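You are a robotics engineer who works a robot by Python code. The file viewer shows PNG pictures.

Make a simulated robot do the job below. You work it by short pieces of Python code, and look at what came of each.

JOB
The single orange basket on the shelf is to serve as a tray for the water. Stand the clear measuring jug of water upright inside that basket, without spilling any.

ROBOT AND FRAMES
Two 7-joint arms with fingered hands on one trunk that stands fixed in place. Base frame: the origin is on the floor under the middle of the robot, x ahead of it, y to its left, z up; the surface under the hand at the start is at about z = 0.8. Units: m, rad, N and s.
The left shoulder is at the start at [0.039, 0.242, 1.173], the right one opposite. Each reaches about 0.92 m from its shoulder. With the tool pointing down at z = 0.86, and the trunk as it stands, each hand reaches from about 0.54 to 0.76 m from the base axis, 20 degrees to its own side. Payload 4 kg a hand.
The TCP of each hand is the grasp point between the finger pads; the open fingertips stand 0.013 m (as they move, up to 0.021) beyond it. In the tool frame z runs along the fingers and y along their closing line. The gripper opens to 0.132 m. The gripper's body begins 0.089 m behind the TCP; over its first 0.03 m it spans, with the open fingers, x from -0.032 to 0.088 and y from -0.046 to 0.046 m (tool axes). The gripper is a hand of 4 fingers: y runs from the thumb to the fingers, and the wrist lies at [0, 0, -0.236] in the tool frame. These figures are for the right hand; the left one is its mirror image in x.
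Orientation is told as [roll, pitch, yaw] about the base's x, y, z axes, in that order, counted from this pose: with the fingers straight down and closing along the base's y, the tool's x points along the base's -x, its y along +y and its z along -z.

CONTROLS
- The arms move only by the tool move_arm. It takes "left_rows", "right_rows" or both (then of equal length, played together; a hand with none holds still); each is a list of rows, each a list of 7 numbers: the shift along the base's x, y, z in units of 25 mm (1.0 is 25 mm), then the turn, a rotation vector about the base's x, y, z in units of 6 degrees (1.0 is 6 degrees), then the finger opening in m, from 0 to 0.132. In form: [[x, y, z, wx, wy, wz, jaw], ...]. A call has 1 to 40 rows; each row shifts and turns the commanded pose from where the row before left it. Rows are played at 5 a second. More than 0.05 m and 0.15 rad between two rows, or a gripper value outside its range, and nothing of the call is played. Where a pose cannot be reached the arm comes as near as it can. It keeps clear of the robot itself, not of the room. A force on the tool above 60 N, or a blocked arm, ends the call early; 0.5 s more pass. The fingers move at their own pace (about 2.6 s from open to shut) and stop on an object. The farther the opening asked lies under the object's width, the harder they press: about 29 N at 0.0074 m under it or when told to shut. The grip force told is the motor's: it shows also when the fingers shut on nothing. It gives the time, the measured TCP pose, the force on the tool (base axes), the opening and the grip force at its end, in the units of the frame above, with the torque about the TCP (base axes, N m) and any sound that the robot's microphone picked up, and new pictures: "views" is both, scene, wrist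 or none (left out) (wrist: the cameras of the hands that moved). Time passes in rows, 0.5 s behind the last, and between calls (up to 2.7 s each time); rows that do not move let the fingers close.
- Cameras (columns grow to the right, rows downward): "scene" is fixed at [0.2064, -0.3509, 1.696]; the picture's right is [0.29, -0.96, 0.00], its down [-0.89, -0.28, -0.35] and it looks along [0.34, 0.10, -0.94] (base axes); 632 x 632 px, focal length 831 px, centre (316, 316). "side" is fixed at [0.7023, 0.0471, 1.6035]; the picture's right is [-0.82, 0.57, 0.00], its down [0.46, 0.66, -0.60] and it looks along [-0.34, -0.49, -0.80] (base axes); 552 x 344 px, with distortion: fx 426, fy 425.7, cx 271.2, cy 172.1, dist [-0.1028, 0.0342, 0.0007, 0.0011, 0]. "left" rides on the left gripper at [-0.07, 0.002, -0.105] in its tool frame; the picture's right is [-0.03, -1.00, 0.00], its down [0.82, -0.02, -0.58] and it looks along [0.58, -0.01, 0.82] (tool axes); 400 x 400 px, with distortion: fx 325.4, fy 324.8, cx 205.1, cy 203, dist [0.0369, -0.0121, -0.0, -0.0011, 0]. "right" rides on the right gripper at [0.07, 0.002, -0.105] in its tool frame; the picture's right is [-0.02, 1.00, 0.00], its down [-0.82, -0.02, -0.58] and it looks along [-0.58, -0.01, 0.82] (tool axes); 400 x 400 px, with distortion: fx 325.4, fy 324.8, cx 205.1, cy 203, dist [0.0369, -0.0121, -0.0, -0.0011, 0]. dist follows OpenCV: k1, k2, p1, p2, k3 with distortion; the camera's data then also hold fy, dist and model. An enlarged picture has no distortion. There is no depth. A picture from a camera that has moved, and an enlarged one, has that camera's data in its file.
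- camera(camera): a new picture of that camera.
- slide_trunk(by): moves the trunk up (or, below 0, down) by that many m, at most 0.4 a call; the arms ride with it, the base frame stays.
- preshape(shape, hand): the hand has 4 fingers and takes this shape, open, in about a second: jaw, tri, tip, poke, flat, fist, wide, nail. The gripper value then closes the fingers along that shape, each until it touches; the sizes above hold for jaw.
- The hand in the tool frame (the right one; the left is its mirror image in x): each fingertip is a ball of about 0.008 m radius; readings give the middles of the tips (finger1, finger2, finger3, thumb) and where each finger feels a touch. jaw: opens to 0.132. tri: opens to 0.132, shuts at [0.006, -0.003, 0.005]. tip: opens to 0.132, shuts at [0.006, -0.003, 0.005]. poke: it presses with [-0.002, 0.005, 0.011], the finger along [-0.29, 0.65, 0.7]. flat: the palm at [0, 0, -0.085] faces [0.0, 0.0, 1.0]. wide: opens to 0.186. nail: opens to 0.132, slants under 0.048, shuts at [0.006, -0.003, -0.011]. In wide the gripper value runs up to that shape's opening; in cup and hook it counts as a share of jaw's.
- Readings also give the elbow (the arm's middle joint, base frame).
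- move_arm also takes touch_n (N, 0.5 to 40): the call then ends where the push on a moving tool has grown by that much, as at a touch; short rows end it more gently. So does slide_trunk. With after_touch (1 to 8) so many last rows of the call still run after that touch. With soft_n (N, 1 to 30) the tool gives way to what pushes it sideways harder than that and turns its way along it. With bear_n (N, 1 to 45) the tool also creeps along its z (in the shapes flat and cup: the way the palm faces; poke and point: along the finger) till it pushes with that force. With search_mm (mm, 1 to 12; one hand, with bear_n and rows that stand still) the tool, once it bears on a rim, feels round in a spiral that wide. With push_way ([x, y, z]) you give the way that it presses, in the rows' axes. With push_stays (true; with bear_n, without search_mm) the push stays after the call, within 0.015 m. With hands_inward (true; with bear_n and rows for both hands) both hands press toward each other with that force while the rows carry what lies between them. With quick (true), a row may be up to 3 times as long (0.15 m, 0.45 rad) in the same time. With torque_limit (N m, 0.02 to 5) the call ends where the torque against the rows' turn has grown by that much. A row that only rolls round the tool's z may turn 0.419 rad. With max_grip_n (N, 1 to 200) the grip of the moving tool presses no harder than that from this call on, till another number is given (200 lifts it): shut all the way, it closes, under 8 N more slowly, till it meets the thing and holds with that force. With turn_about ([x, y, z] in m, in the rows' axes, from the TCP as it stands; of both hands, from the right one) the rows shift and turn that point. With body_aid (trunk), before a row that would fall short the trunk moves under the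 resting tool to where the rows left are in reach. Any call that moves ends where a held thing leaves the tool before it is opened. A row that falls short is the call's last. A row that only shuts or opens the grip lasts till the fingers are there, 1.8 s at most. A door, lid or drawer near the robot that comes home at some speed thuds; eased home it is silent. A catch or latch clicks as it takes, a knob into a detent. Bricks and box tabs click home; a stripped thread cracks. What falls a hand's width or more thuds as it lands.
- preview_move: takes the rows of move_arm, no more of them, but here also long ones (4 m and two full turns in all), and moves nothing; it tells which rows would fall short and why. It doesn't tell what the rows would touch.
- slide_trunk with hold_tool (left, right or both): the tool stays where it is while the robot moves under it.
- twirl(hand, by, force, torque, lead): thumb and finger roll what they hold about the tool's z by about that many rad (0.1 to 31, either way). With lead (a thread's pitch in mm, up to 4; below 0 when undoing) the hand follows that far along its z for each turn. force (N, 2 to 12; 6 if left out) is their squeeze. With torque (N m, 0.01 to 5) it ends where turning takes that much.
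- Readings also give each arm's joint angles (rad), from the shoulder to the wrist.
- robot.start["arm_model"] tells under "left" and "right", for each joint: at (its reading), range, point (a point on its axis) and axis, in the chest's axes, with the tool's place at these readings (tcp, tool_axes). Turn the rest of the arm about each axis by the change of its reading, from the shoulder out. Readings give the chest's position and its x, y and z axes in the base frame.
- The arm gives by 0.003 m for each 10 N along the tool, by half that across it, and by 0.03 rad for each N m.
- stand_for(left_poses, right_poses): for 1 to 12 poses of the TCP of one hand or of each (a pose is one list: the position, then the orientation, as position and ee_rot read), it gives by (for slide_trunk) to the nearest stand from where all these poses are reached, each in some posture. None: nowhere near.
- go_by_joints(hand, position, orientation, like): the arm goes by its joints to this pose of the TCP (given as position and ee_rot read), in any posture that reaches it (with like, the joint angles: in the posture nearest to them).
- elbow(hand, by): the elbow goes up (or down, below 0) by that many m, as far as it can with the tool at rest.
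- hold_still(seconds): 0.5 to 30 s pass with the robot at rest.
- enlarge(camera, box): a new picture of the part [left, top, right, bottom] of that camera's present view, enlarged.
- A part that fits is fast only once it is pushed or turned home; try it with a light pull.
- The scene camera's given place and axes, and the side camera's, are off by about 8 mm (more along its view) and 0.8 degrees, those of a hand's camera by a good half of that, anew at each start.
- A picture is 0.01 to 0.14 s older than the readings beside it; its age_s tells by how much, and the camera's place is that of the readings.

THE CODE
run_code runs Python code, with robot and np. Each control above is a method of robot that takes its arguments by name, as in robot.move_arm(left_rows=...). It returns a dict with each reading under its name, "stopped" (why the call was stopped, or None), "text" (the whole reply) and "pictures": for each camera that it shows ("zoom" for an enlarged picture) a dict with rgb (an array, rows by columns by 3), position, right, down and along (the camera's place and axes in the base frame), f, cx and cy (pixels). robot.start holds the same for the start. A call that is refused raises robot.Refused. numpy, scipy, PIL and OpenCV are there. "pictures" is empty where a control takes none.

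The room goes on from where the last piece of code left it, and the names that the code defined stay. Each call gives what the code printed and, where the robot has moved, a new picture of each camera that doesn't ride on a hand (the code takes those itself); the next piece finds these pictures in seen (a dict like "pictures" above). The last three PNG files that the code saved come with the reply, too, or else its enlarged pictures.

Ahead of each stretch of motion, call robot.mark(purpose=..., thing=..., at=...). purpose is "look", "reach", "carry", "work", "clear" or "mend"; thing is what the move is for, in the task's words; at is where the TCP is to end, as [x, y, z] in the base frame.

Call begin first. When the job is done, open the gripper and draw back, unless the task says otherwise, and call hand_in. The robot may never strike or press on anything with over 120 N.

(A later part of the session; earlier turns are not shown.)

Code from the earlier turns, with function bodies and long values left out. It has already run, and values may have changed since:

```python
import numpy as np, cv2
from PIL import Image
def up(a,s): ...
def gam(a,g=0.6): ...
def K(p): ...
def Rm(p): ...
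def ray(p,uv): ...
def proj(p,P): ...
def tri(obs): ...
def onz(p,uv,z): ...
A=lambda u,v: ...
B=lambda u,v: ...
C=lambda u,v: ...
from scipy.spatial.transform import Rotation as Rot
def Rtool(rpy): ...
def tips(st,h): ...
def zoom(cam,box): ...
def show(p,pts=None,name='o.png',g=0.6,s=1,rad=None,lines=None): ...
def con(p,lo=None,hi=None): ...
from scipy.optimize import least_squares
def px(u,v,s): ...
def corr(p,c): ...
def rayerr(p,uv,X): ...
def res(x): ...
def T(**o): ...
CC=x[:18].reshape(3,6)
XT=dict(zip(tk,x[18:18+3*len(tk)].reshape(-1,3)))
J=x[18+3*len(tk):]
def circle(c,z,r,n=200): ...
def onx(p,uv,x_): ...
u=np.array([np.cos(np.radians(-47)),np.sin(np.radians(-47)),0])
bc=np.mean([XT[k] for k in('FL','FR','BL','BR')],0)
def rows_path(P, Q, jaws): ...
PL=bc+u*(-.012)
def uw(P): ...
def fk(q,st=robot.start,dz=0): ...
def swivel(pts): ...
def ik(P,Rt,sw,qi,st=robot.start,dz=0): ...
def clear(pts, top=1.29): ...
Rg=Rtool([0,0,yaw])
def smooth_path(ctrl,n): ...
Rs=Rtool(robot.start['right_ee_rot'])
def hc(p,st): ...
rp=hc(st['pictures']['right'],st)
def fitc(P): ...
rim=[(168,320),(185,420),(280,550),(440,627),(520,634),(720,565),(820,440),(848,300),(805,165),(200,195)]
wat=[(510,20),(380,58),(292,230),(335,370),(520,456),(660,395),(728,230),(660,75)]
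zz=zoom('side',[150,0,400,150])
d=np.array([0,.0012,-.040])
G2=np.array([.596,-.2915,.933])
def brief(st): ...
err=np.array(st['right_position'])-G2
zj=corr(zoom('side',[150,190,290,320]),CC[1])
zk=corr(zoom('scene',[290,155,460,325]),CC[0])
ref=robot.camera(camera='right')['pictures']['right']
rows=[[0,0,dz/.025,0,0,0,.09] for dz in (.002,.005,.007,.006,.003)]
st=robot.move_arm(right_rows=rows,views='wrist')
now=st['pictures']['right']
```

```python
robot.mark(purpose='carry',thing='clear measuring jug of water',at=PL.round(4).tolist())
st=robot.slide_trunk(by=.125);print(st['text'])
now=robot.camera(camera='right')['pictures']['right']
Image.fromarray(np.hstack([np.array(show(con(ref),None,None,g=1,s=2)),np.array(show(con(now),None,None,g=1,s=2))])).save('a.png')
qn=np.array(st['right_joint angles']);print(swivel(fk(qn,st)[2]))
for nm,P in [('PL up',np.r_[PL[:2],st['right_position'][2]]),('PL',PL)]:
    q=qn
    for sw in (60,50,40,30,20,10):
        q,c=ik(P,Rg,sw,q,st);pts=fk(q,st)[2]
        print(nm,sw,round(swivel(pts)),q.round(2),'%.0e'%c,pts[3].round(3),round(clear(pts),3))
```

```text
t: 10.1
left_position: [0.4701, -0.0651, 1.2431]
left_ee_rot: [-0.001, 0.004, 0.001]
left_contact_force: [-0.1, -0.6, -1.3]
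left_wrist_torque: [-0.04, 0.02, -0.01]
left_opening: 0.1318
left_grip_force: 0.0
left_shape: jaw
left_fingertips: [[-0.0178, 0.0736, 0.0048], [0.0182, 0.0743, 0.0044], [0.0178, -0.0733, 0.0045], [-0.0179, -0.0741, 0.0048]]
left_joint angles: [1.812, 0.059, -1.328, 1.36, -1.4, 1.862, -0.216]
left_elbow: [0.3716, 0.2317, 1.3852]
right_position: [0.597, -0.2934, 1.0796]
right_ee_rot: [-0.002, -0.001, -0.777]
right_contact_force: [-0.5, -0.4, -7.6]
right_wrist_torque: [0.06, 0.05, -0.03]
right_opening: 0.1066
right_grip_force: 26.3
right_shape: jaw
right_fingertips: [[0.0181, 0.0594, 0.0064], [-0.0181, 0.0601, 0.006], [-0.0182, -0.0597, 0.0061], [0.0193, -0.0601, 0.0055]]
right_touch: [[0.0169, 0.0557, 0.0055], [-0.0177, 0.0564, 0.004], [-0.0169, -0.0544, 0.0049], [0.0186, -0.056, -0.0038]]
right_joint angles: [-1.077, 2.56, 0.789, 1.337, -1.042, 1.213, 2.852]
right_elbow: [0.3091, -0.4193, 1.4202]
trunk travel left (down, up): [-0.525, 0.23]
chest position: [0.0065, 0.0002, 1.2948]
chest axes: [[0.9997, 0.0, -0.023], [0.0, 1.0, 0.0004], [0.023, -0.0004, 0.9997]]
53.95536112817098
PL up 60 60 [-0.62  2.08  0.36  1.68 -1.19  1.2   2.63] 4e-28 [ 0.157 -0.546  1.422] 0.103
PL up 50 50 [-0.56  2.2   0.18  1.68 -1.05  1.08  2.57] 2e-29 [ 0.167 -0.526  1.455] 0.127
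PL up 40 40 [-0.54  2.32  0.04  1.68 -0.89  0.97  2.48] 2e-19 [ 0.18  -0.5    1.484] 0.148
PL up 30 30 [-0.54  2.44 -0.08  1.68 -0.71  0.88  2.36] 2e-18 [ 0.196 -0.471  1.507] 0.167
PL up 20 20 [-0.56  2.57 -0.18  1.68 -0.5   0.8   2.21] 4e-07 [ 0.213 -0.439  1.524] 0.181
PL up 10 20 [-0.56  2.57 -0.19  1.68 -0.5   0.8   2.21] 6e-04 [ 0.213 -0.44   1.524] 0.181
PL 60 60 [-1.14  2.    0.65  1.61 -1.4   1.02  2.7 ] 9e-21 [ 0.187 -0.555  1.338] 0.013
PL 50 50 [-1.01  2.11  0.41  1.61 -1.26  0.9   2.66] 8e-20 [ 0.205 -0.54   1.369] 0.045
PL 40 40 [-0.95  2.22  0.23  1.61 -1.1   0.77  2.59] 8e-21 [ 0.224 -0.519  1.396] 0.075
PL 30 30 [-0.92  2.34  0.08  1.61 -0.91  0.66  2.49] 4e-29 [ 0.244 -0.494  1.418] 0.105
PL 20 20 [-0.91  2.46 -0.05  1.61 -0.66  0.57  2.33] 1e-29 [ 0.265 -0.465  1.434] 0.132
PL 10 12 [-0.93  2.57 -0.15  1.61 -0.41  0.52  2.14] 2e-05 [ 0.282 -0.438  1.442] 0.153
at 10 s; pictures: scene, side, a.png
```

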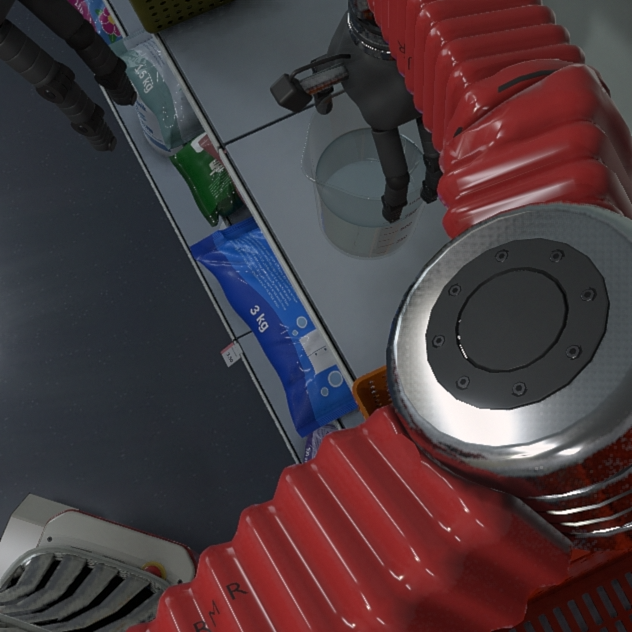

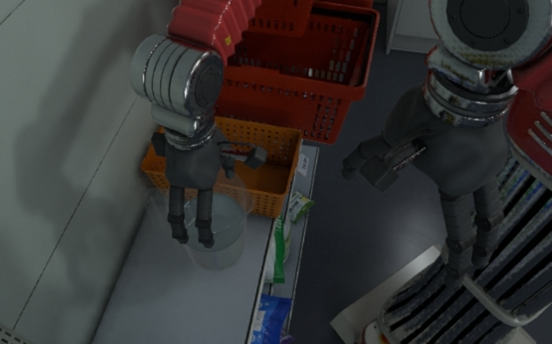

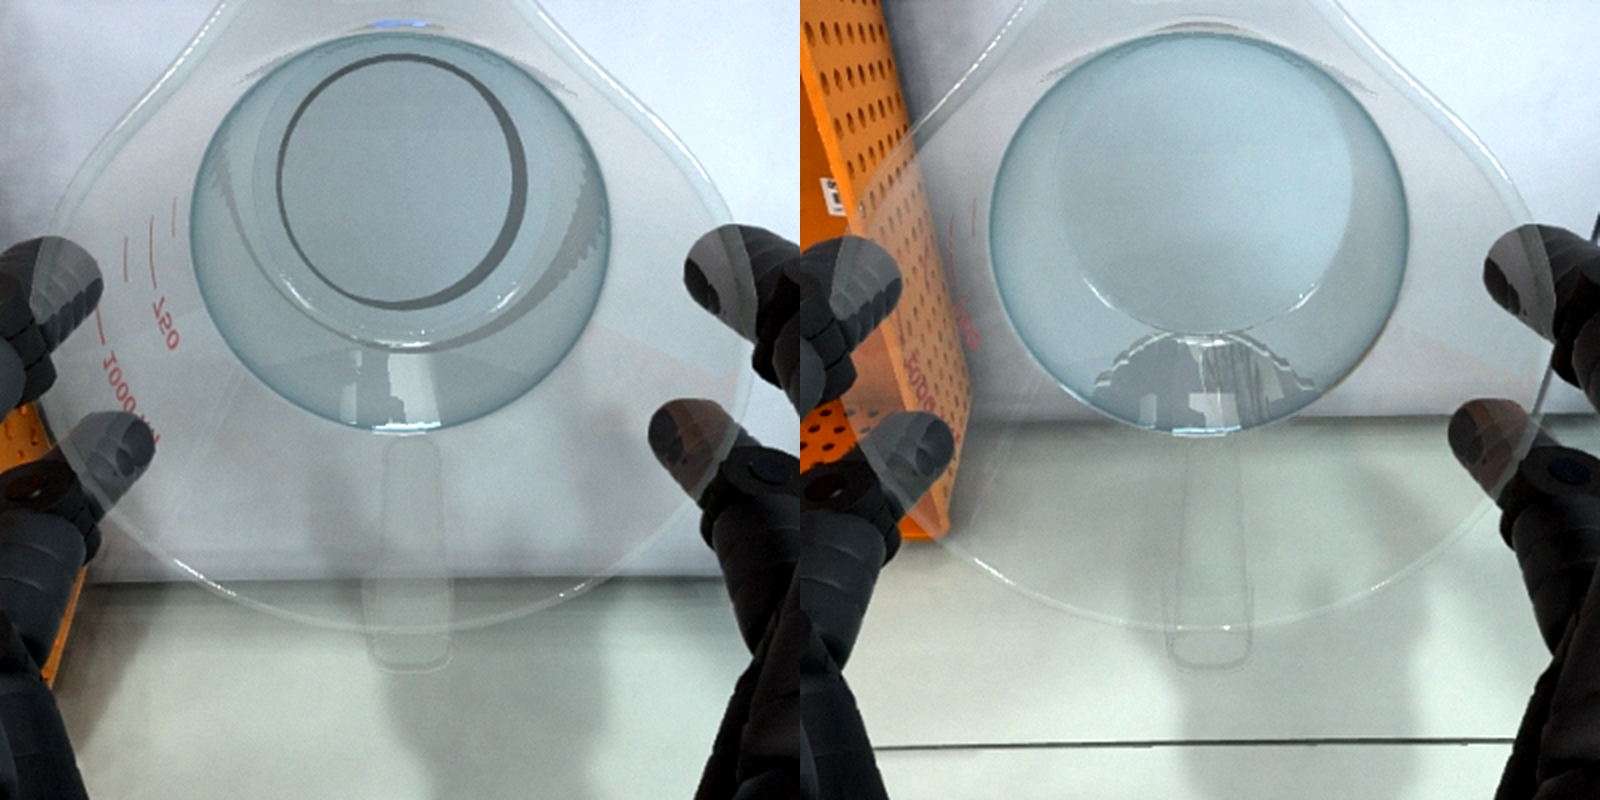

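```python
PL=bc+u*(-.018);PL[2]=.937
Pn=np.array(st['right_position']);Pt=np.r_[PL[:2],Pn[2]]
Pp,e=smooth_path([Pn,Pt],14)
Qp=[Rot.from_euler('z',np.radians(-2.5)*a) for a in e]
rows=rows_path(Pp,Qp,[.09]*14)
pv=robot.preview_move(right_rows=rows);print(pv['text'])
if 'every row is in reach' in pv['text']:
    robot.mark(purpose='carry',thing='clear measuring jug of water',at=PL.round(4).tolist())
    st=robot.move_arm(right_rows=rows,views='wrist');brief(st)
    qn=np.array(st['right_joint angles']);print(swivel(fk(qn,st)[2]),clear(fk(qn,st)[2]),uw(np.array(st['right_position'])))
    rimL=np.vstack([np.linspace(XT[a],XT[b],300) for a,b in(('FL','FR'),('FR','BR'),('BR','BL'),('BL','FL'))])
    show(con(hc(st['pictures']['right'],st)),None,'a.png',g=1,s=2.5,lines=[rimL])
```

```text
every row is in reach
right fingertips at the last pose, as now bent (base frame): [[0.488, -0.428, 1.076], [0.513, -0.454, 1.076], [0.425, -0.536, 1.076], [0.4, -0.509, 1.076]]
stopped None
t: 14.0
right_position: [0.4573, -0.4814, 1.0823]
right_ee_rot: [-0.001, 0.003, -0.819]
right_contact_force: [-0.4, -0.1, -7.9]
right_wrist_torque: [-0.04, 0.01, 0.01]
right_opening: 0.1065
right_grip_force: 25.8
right_shape: jaw
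right_fingertips: [[0.0181, 0.0594, 0.0064], [-0.0181, 0.0601, 0.006], [-0.0182, -0.0597, 0.0061], [0.0193, -0.0601, 0.0055]]
right_touch: [[0.0179, 0.0562, 0.0048], [-0.0166, 0.0558, 0.0045], [-0.0162, -0.0547, 0.005], [0.0182, -0.056, -0.0037]]
right_joint angles: [-0.646, 2.018, 0.44, 1.714, -1.251, 1.262, 2.721]
right_elbow: [0.1523, -0.5567, 1.4124]
right joints allow a turn about the tool's z of: [0.698, -5.76]
trunk travel left (down, up): [-0.525, 0.23]
chest position: [0.0078, -0.0014, 1.2975]
chest axes: [[0.9998, 0.0, -0.0218], [0.0, 1.0, 0.0005], [0.0218, -0.0005, 0.9998]]
64.87868902435275 0.09492353919182496 [-2.000e-02  1.000e-03  1.082e+00]
at 14 s; pictures: scene, side, a.png
```

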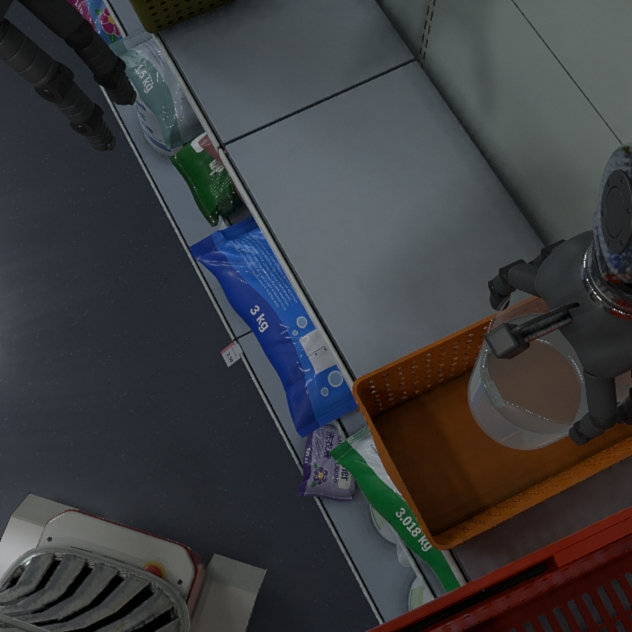

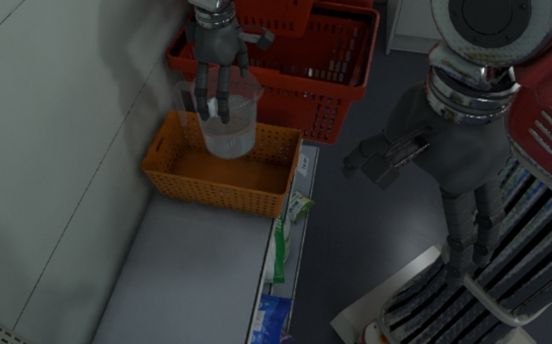

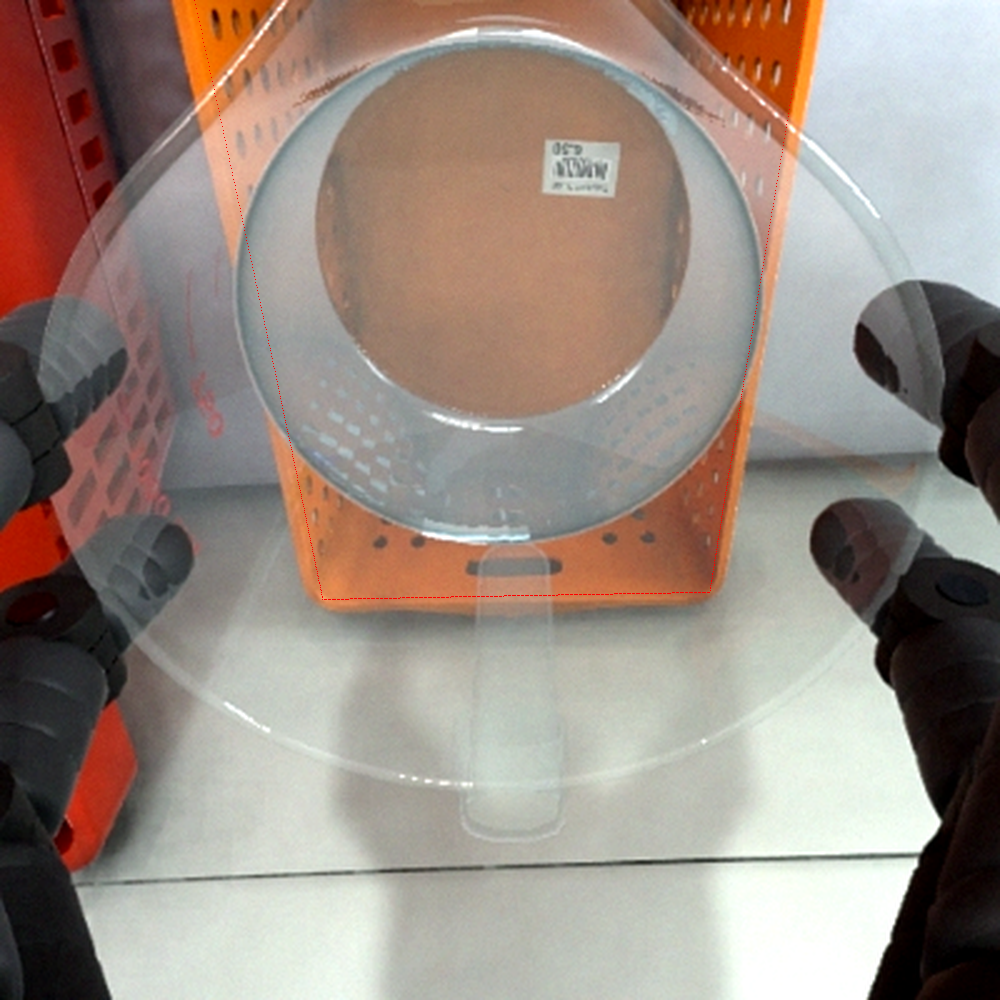

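```python
robot.mark(purpose='carry',thing='clear measuring jug of water',at=PL.round(4).tolist())
st=robot.elbow(hand='right',by=.105);brief(st)
qn=np.array(st['right_joint angles']);print(swivel(fk(qn,st)[2]),clear(fk(qn,st)[2]),uw(np.array(st['right_position'])))
now=robot.camera(camera='right')['pictures']['right']
Image.fromarray(np.hstack([np.array(show(con(ref),None,None,g=1,s=2)),np.array(show(con(now),None,None,g=1,s=2))])).save('a.png')
```

```text
stopped None
t: 15.6
right_position: [0.4572, -0.4816, 1.0826]
right_ee_rot: [-0.001, 0.003, -0.819]
right_contact_force: [-0.2, -0.3, -7.1]
right_wrist_torque: [-0.04, 0.01, -0.03]
right_opening: 0.1067
right_grip_force: 25.6
right_shape: jaw
right_fingertips: [[0.0181, 0.0594, 0.0064], [-0.0181, 0.0601, 0.006], [-0.0182, -0.0597, 0.0061], [0.0193, -0.0601, 0.0055]]
right_touch: [[0.0163, 0.056, 0.0053], [-0.0179, 0.0559, 0.0048], [-0.0171, -0.0547, 0.005], [0.0174, -0.056, -0.0035]]
right_joint angles: [-0.518, 2.419, -0.056, 1.714, -0.766, 0.888, 2.457]
right_elbow: [0.1881, -0.475, 1.5078]
trunk travel left (down, up): [-0.525, 0.23]
chest position: [0.0077, -0.0018, 1.2976]
chest axes: [[0.9998, 0.0, -0.0216], [0.0, 1.0, 0.0008], [0.0216, -0.0008, 0.9998]]
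32.61442891872142 0.16583153667626205 [-1.900e-02  1.000e-03  1.083e+00]
at 16 s; pictures: scene, side, a.png
```

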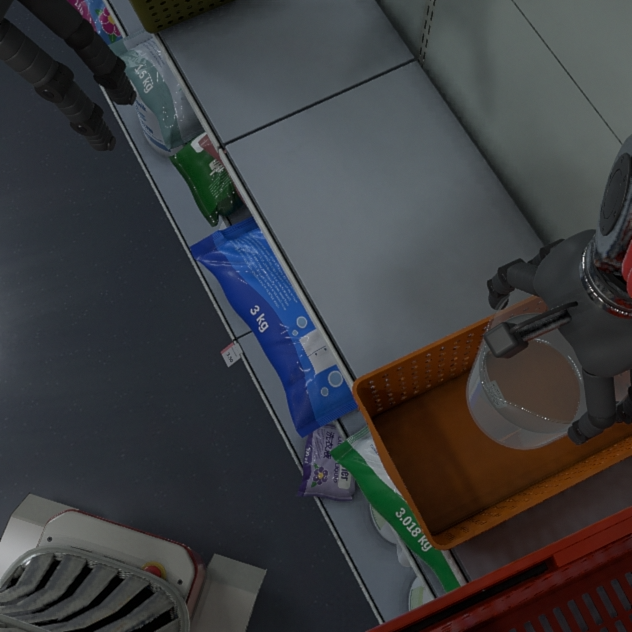

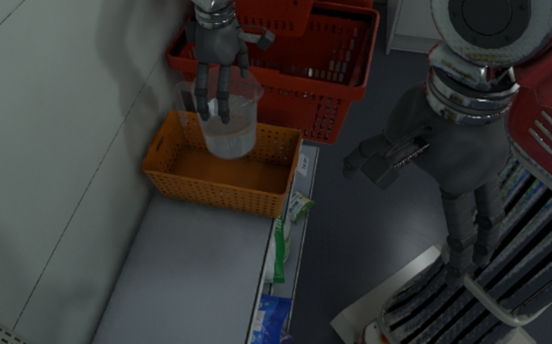

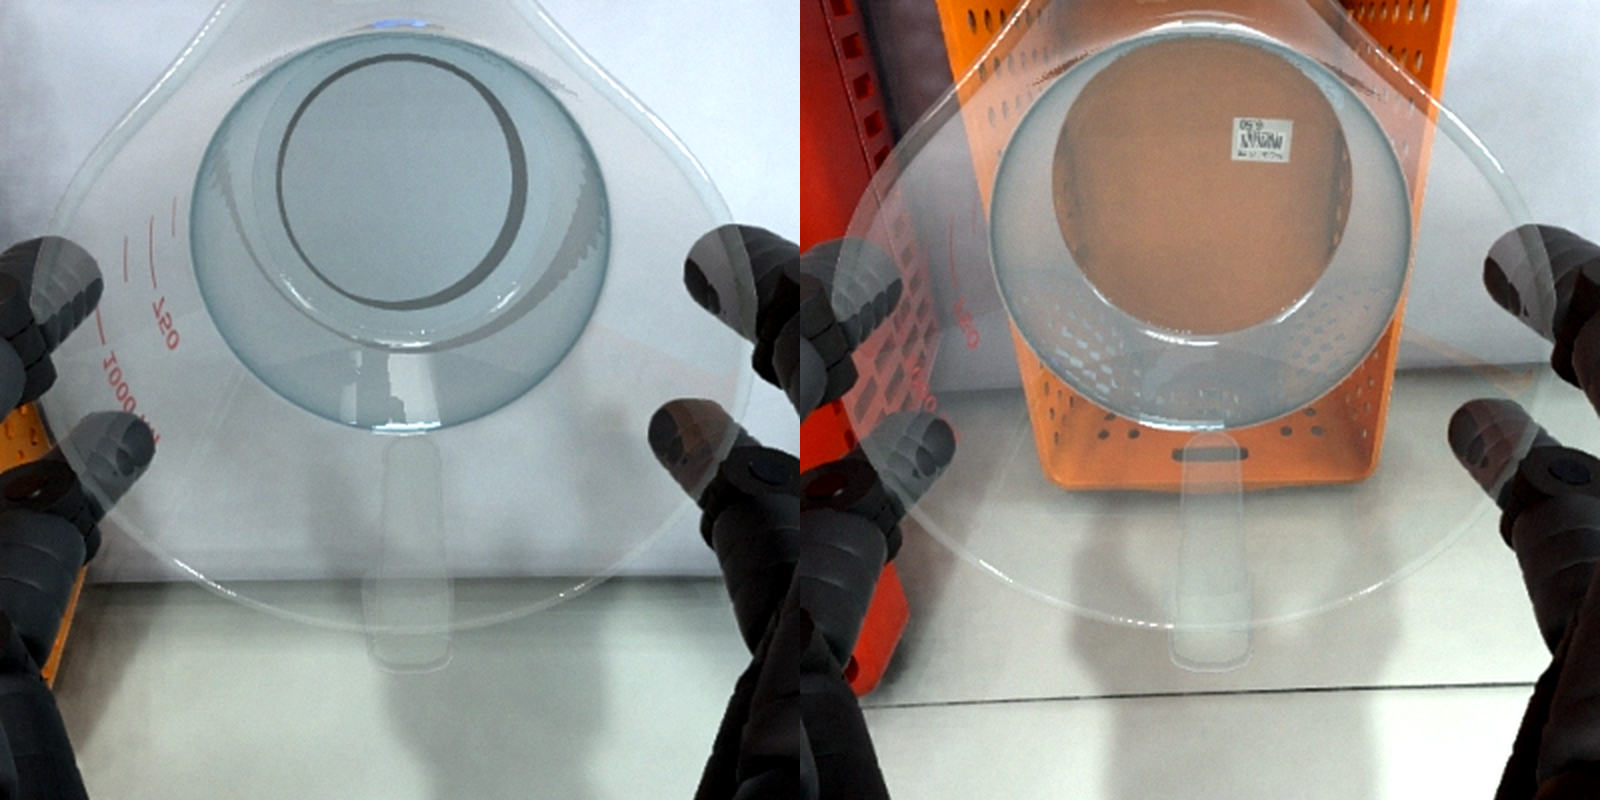

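```python
def status(st):
    qn=np.array(st['right_joint angles']);pts=fk(qn,st)[2]
    print('swivel',round(swivel(pts),1),'clear',round(clear(pts),3),'uw',uw(np.array(st['right_position'])),'F',st['right_contact_force'],'elbow',st['right_elbow'],st['stopped'])
    return swivel(pts)
robot.mark(purpose='carry',thing='clear measuring jug of water',at=PL.round(4).tolist())
rows=[[0,0,-dz/.025,0,0,0,.09] for dz in (.005,.012,.017,.017,.012,.005)]
st=robot.move_arm(right_rows=rows);sw=status(st)
if sw<38 and st['stopped'] is None:
    rem=st['right_position'][2]-.952
    rows=[[0,0,-rem*f/.025,0,0,0,.09] for f in np.array((.005,.012,.017,.017,.012,.005))/.068]
    st=robot.move_arm(right_rows=rows);sw=status(st)
now=robot.camera(camera='right')['pictures']['right']
show(con(now),None,'a.png',g=1,s=2)
show(zoom('side',[130,60,320,230]),None,'b.png',s=2)
```

```text
swivel 32.1 clear 0.132 uw [-0.02  -0.     1.014] F [0.7, 0.0, -6.8] elbow [0.2136, -0.4917, 1.4691] None
swivel 28.4 clear 0.118 uw [-0.019  0.001  0.953] F [0.0, 0.1, -7.5] elbow [0.2424, -0.4888, 1.4406] None
at 19 s; pictures: scene, side, a.png, b.png
```

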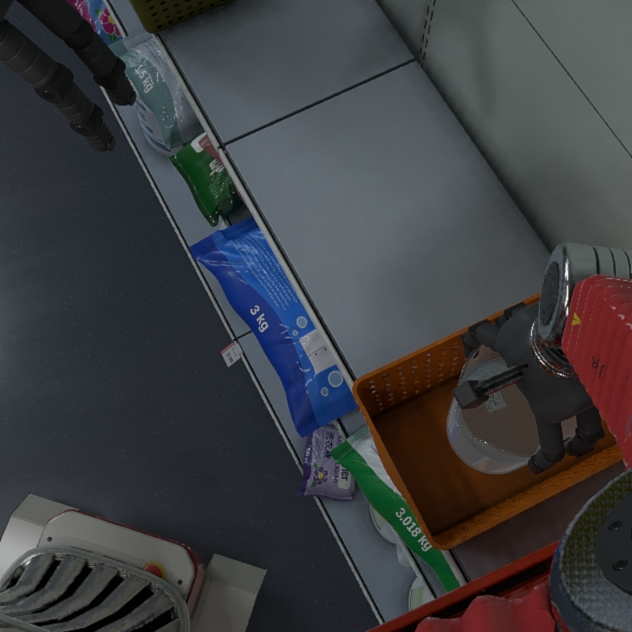

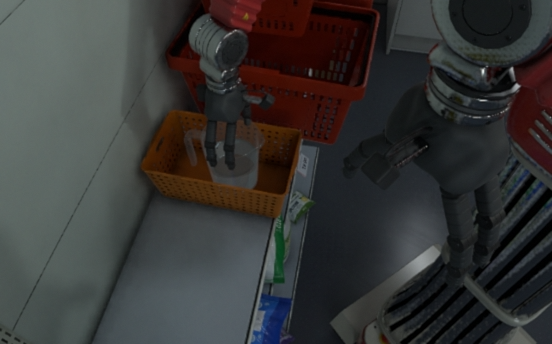

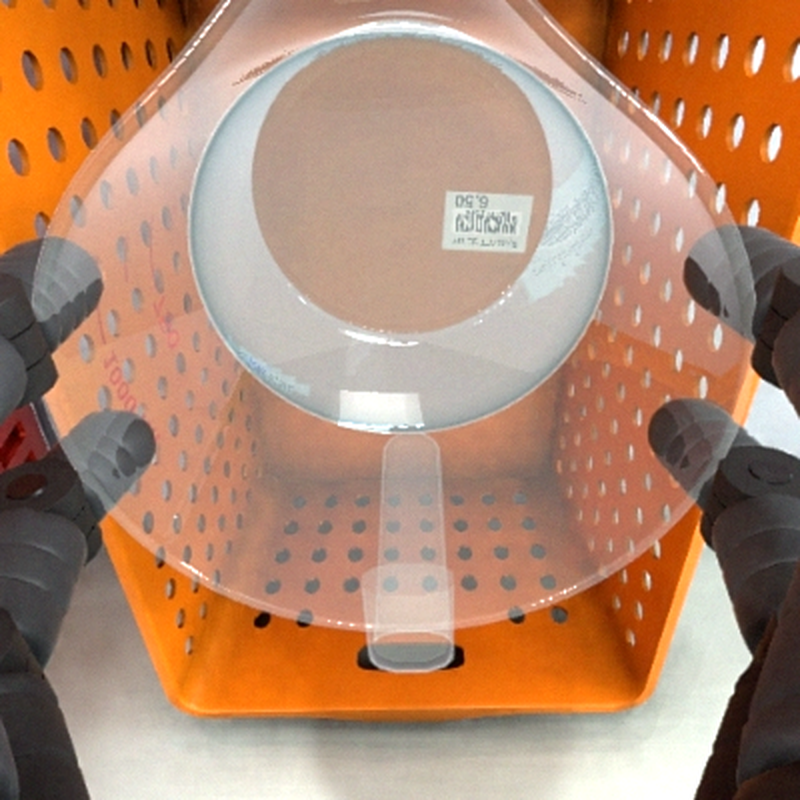

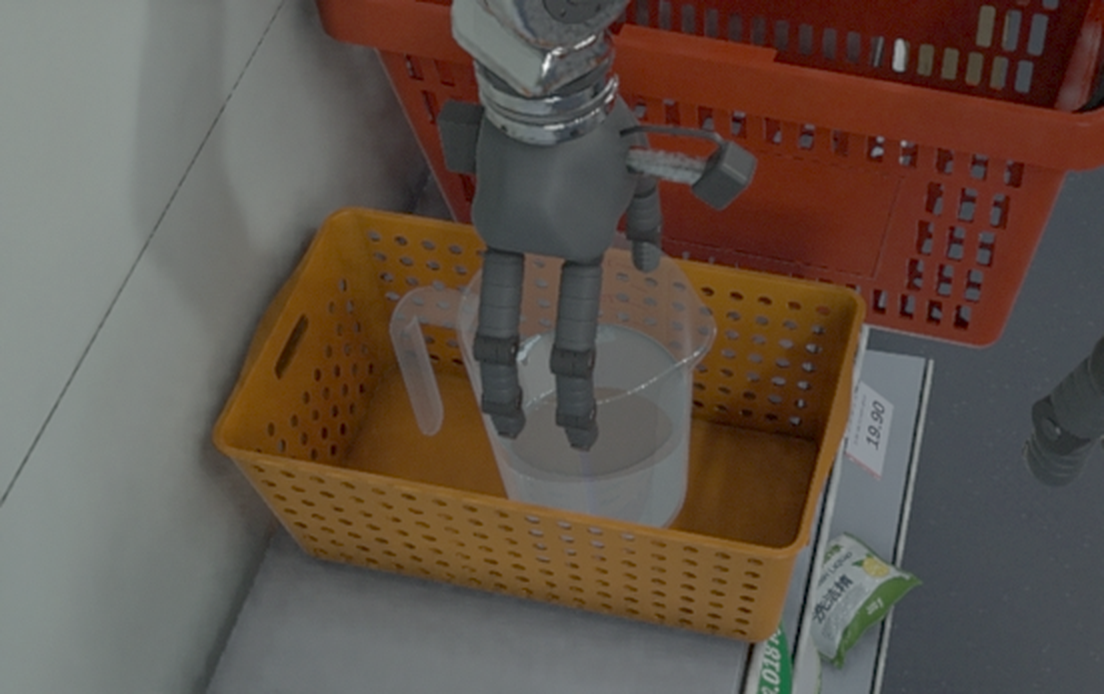

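```python
robot.mark(purpose='carry',thing='clear measuring jug of water',at=PL.round(4).tolist())
rows=[[0,0,-dz/.025,0,0,0,.09] for dz in (.004,.004,.003,.002,.002,.002,.002,.002,.002)]
st=robot.move_arm(right_rows=rows,touch_n=5,views='wrist');brief(st);status(st)
show(con(st['pictures']['right']),None,'a.png',g=1,s=2)
```

```text
stopped stopped in row 8 (right hand): the force on the tool changed by as much as was asked; the commanded pose now lies on the row's line, as far along as the tool got
t: 21.2
right_position: [0.4573, -0.4818, 0.9363]
right_ee_rot: [-0.001, 0.0, -0.82]
right_contact_force: [0.0, 0.3, -5.4]
right_wrist_torque: [-0.05, -0.01, -0.03]
right_opening: 0.1065
right_grip_force: 26.3
right_shape: jaw
right_fingertips: [[0.0181, 0.0594, 0.0064], [-0.0181, 0.0601, 0.006], [-0.0179, -0.0591, 0.0054], [0.0193, -0.0601, 0.0055]]
right_touch: [[0.0172, 0.0558, 0.005], [-0.0184, 0.0563, 0.0047], [-0.0171, -0.055, 0.0053], [0.0181, -0.0552, -0.0042]]
right_joint angles: [-0.904, 2.379, 0.038, 1.646, -0.874, 0.623, 2.527]
right_elbow: [0.2459, -0.4847, 1.4283]
right joints allow a turn about the tool's z of: [0.698, -5.76]
trunk travel left (down, up): [-0.525, 0.23]
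chest position: [0.0076, -0.0011, 1.2977]
chest axes: [[0.9998, 0.0, -0.0215], [0.0, 1.0, 0.0002], [0.0215, -0.0002, 0.9998]]
stopped in row 8 (right hand): the force on the tool changed by as much as was asked; the commanded pose now lies on the row's line, as far along as the tool got
swivel 27.4 clear 0.115 uw [-0.019  0.001  0.936] F [0.0, 0.3, -5.4] elbow [0.2459, -0.4847, 1.4283] stopped in row 8 (right hand): the force on the tool changed by as much as was asked; the commanded pose now lies on the row's line, as far along as the tool got
at 21 s; pictures: scene, side, a.png
```

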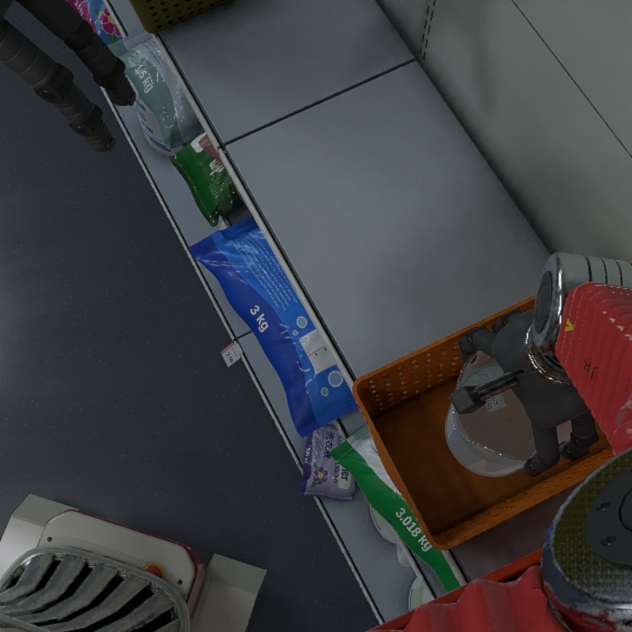

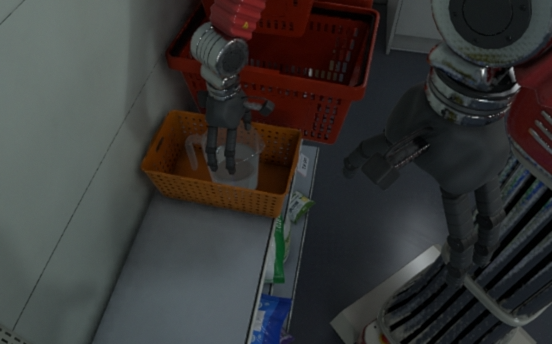

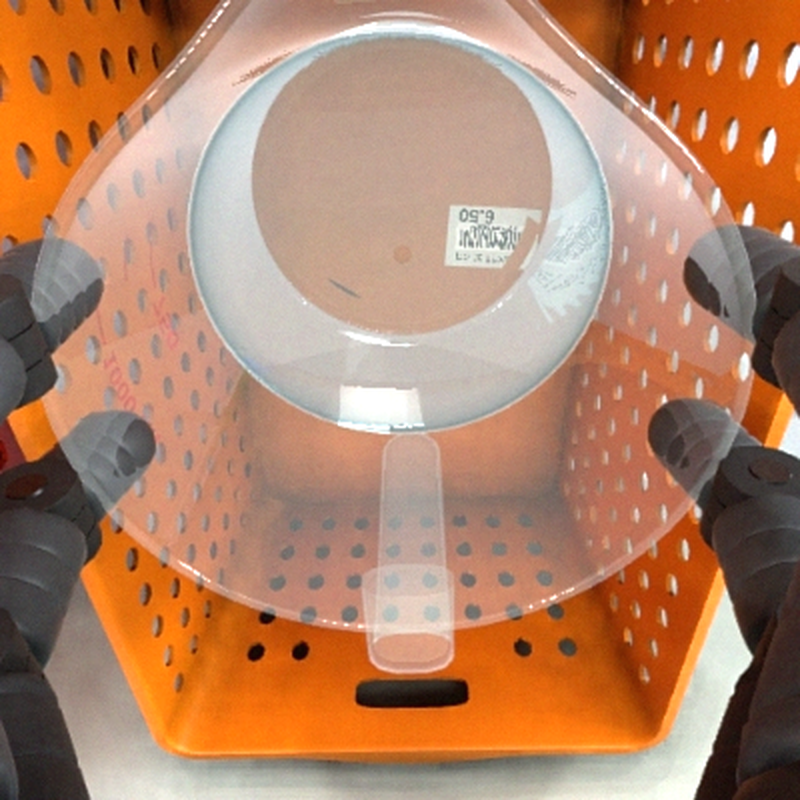

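```python
Pend=np.array(st['right_position'])+[0,0,.17]
robot.mark(purpose='clear',thing='clear measuring jug of water',at=Pend.round(4).tolist())
st=robot.move_arm(right_rows=[[0,0,-.001/.025,0,0,0,.09],[0,0,0,0,0,0,.129]],views='wrist');brief(st);status(st)
show(con(st['pictures']['right']),None,'a.png',g=1,s=2)
```

```text
stopped None
t: 22.8
right_position: [0.4565, -0.4821, 0.933]
right_ee_rot: [0.001, 0.0, -0.82]
right_contact_force: [0.6, 0.9, 0.2]
right_wrist_torque: [-0.01, -0.01, 0.0]
right_opening: 0.1312
right_grip_force: 0.1
right_shape: jaw
right_fingertips: [[0.018, 0.0725, 0.0058], [-0.0193, 0.0733, 0.0064], [-0.0189, -0.0728, 0.006], [0.0199, -0.073, 0.0065]]
right_joint angles: [-0.911, 2.377, 0.04, 1.642, -0.874, 0.62, 2.525]
right_elbow: [0.2479, -0.4867, 1.4256]
right joints allow a turn about the tool's z of: [0.698, -5.76]
trunk travel left (down, up): [-0.525, 0.23]
chest position: [0.0074, -0.0009, 1.2977]
chest axes: [[0.9998, 0.0, -0.0213], [0.0, 1.0, 0.0001], [0.0213, -0.0001, 0.9998]]
swivel 27.3 clear 0.114 uw [-0.02   0.     0.933] F [0.6, 0.9, 0.2] elbow [0.2479, -0.4867, 1.4256] None
at 23 s; pictures: scene, side, a.png
```

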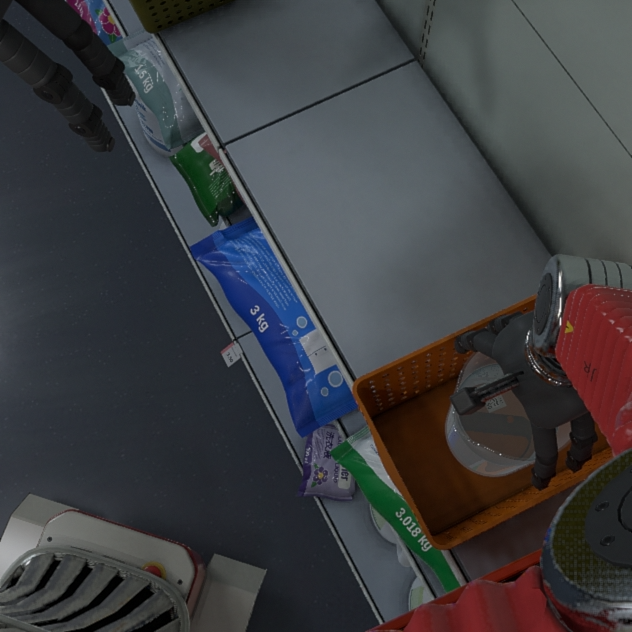

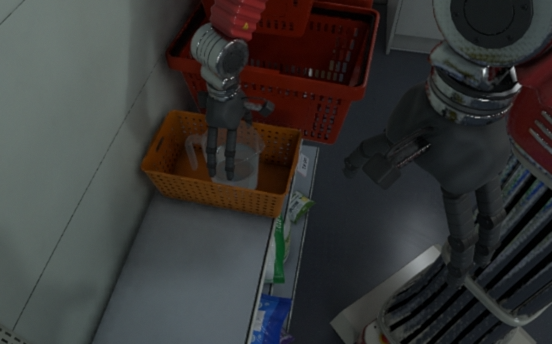

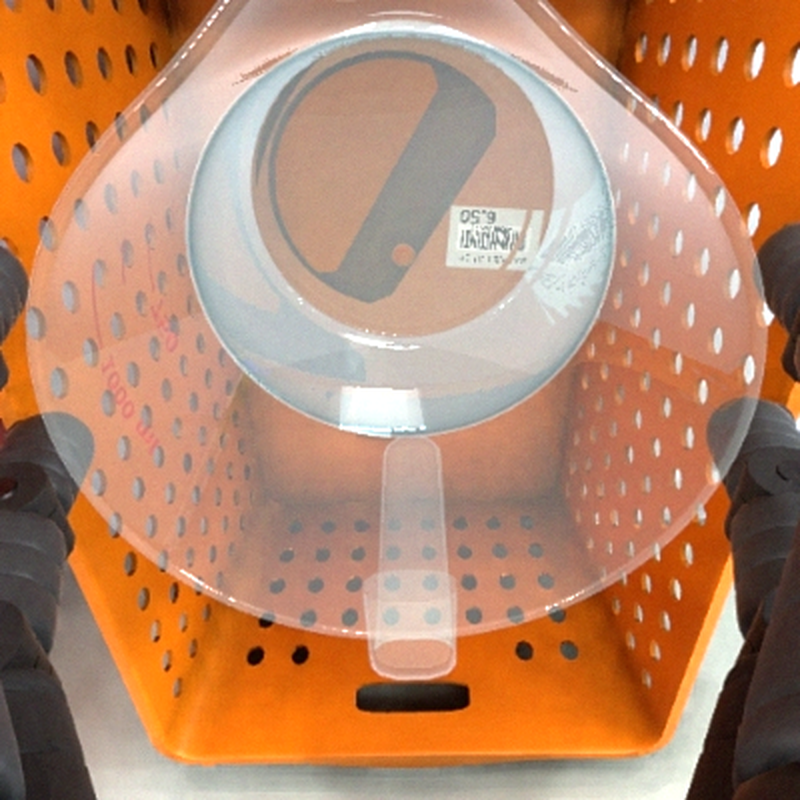

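```python
Pend=np.array(st['right_position'])+[0,0,.17]
robot.mark(purpose='clear',thing='clear measuring jug of water',at=Pend.round(4).tolist())
rows=[[0,0,dz/.025,0,0,0,.129] for dz in (.005,.013,.022,.03,.035,.032,.023,.01)]
st=robot.move_arm(right_rows=rows,views='wrist');brief(st);status(st)
c=np.array([.4573,-.4818]);L=[circle(c,J[2]+.003,J[3],500),circle(c,J[4]+.003,J[5],500),rimL]
show(con(hc(st['pictures']['right'],st)),None,'a.png',g=1,s=2.2,lines=L)
show(corr(zoom('side',[130,80,320,230]),CC[1]),None,'b.png',s=2.2,lines=L)
show(corr(zoom('scene',[332,280,632,580]),CC[0]),None,'c.png',s=1.6,lines=L)
```

```text
stopped None
t: 25.4
right_position: [0.4576, -0.4819, 1.1055]
right_ee_rot: [-0.001, 0.0, -0.82]
right_contact_force: [-0.6, 0.0, -0.2]
right_wrist_torque: [-0.01, -0.01, 0.0]
right_opening: 0.1311
right_grip_force: 0.1
right_shape: jaw
right_fingertips: [[0.018, 0.0725, 0.0058], [-0.0193, 0.0733, 0.0064], [-0.0189, -0.0728, 0.006], [0.0199, -0.073, 0.0065]]
right_joint angles: [-0.478, 2.361, 0.007, 1.7, -0.84, 0.988, 2.505]
right_elbow: [0.1746, -0.49, 1.5058]
right joints allow a turn about the tool's z of: [0.698, -5.76]
trunk travel left (down, up): [-0.525, 0.23]
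chest position: [0.0073, -0.0009, 1.2975]
chest axes: [[0.9998, 0.0, -0.0213], [0.0, 1.0, 0.0001], [0.0213, -0.0001, 0.9998]]
swivel 38.6 clear 0.168 uw [-1.900e-02  1.000e-03  1.106e+00] F [-0.6, 0.0, -0.2] elbow [0.1746, -0.49, 1.5058] None
at 25 s; pictures: scene, side, a.png, b.png, c.png
```

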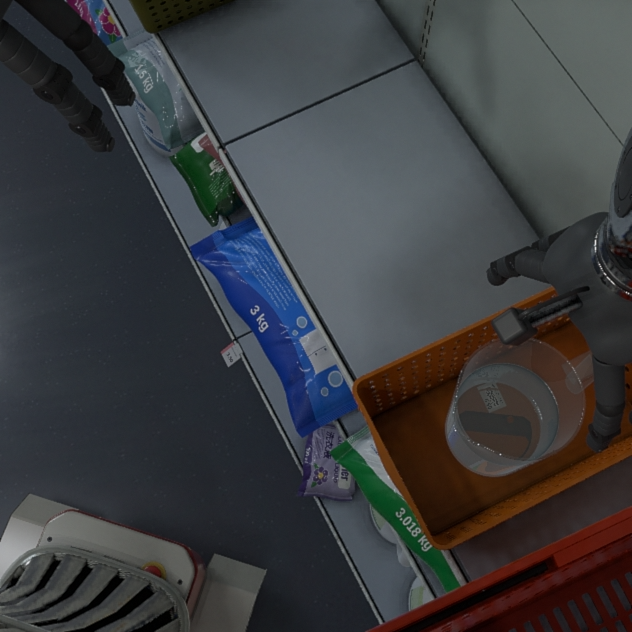

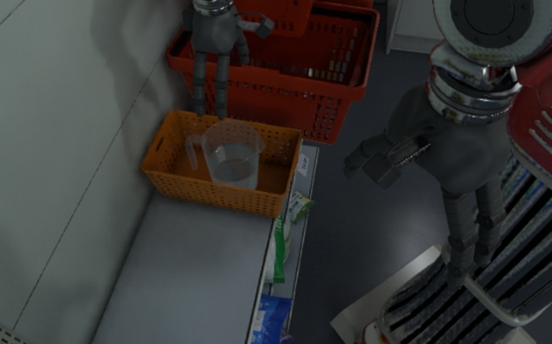

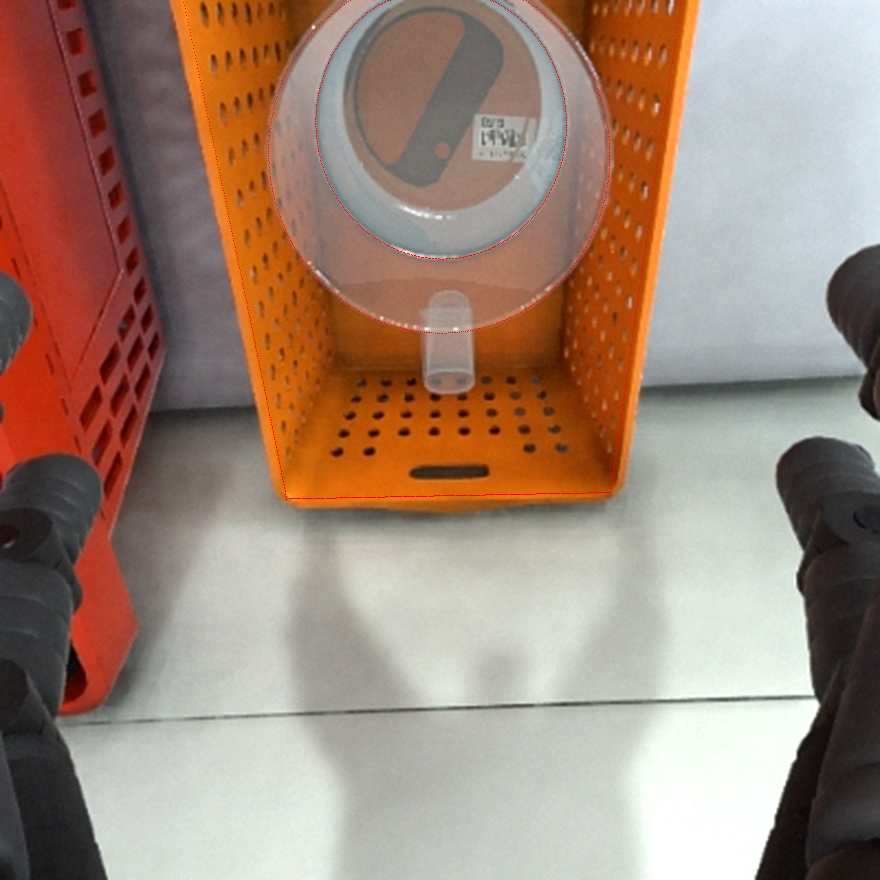

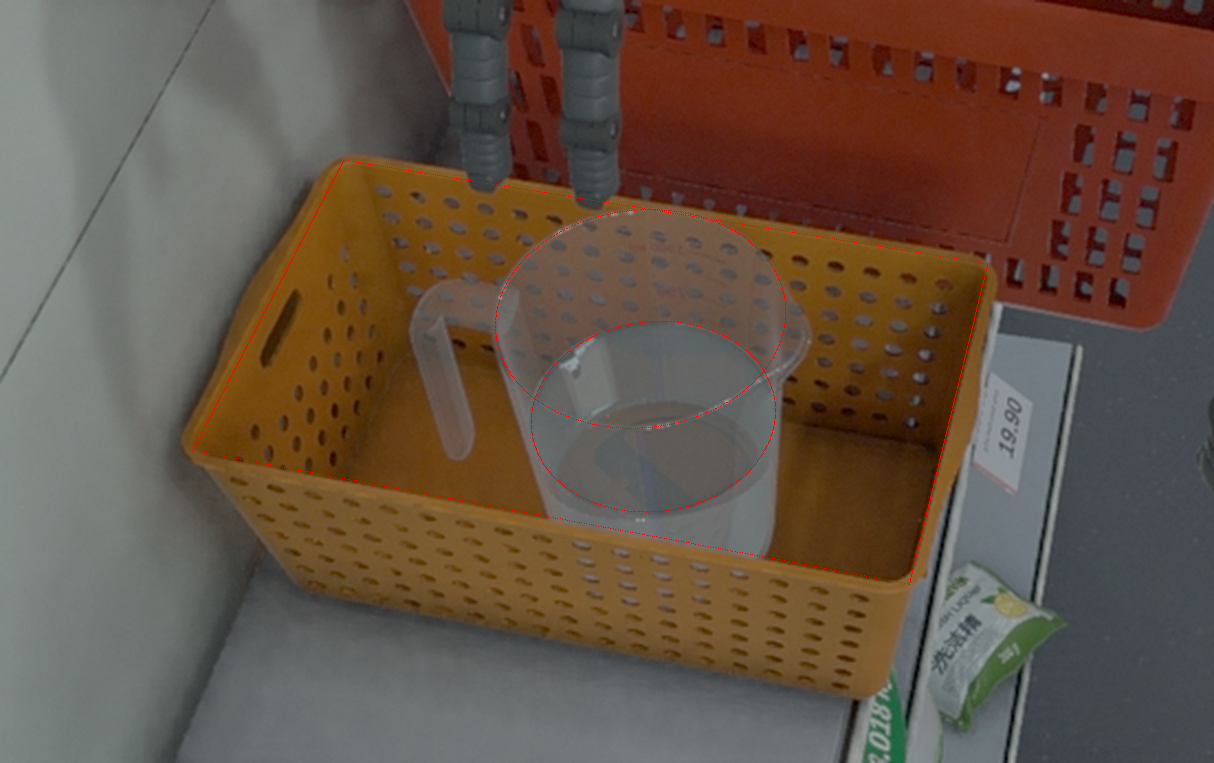

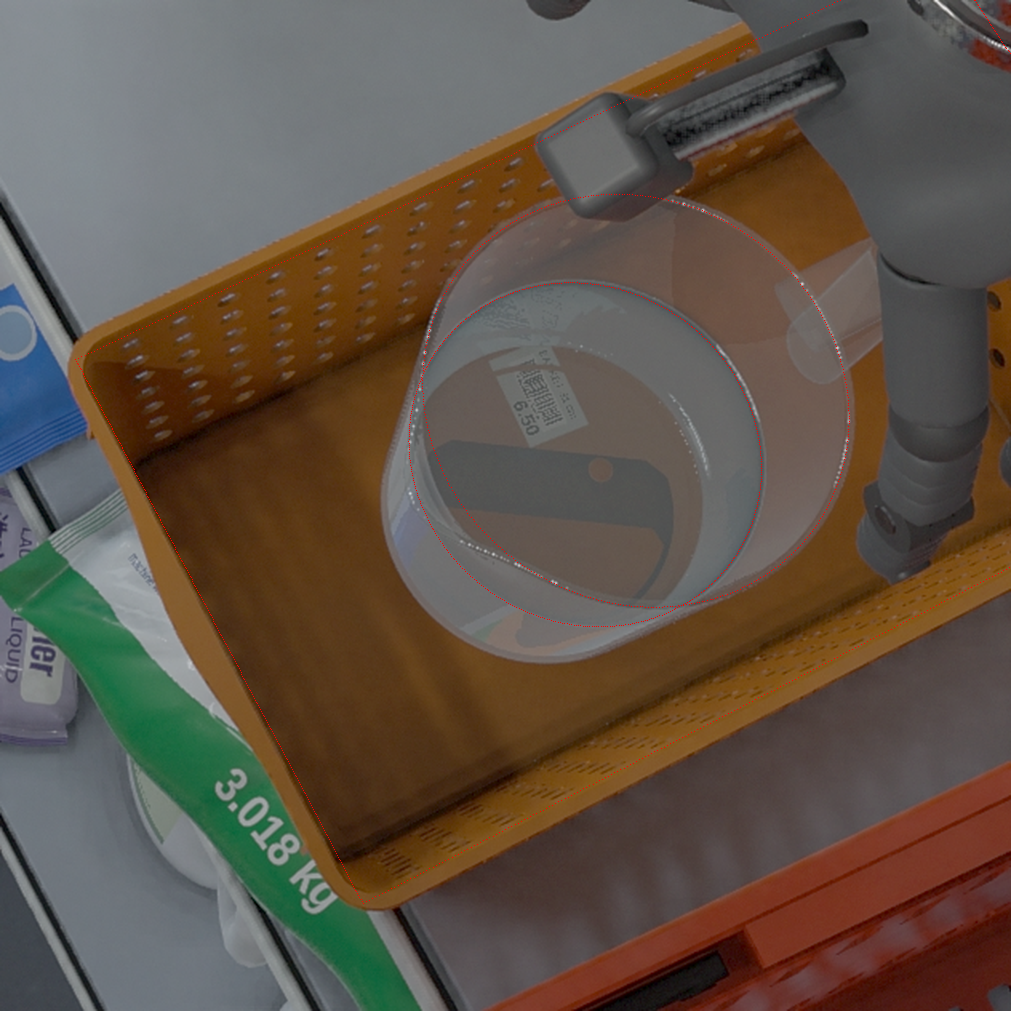

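Request:
hand_in()

```text
Handed in.
```

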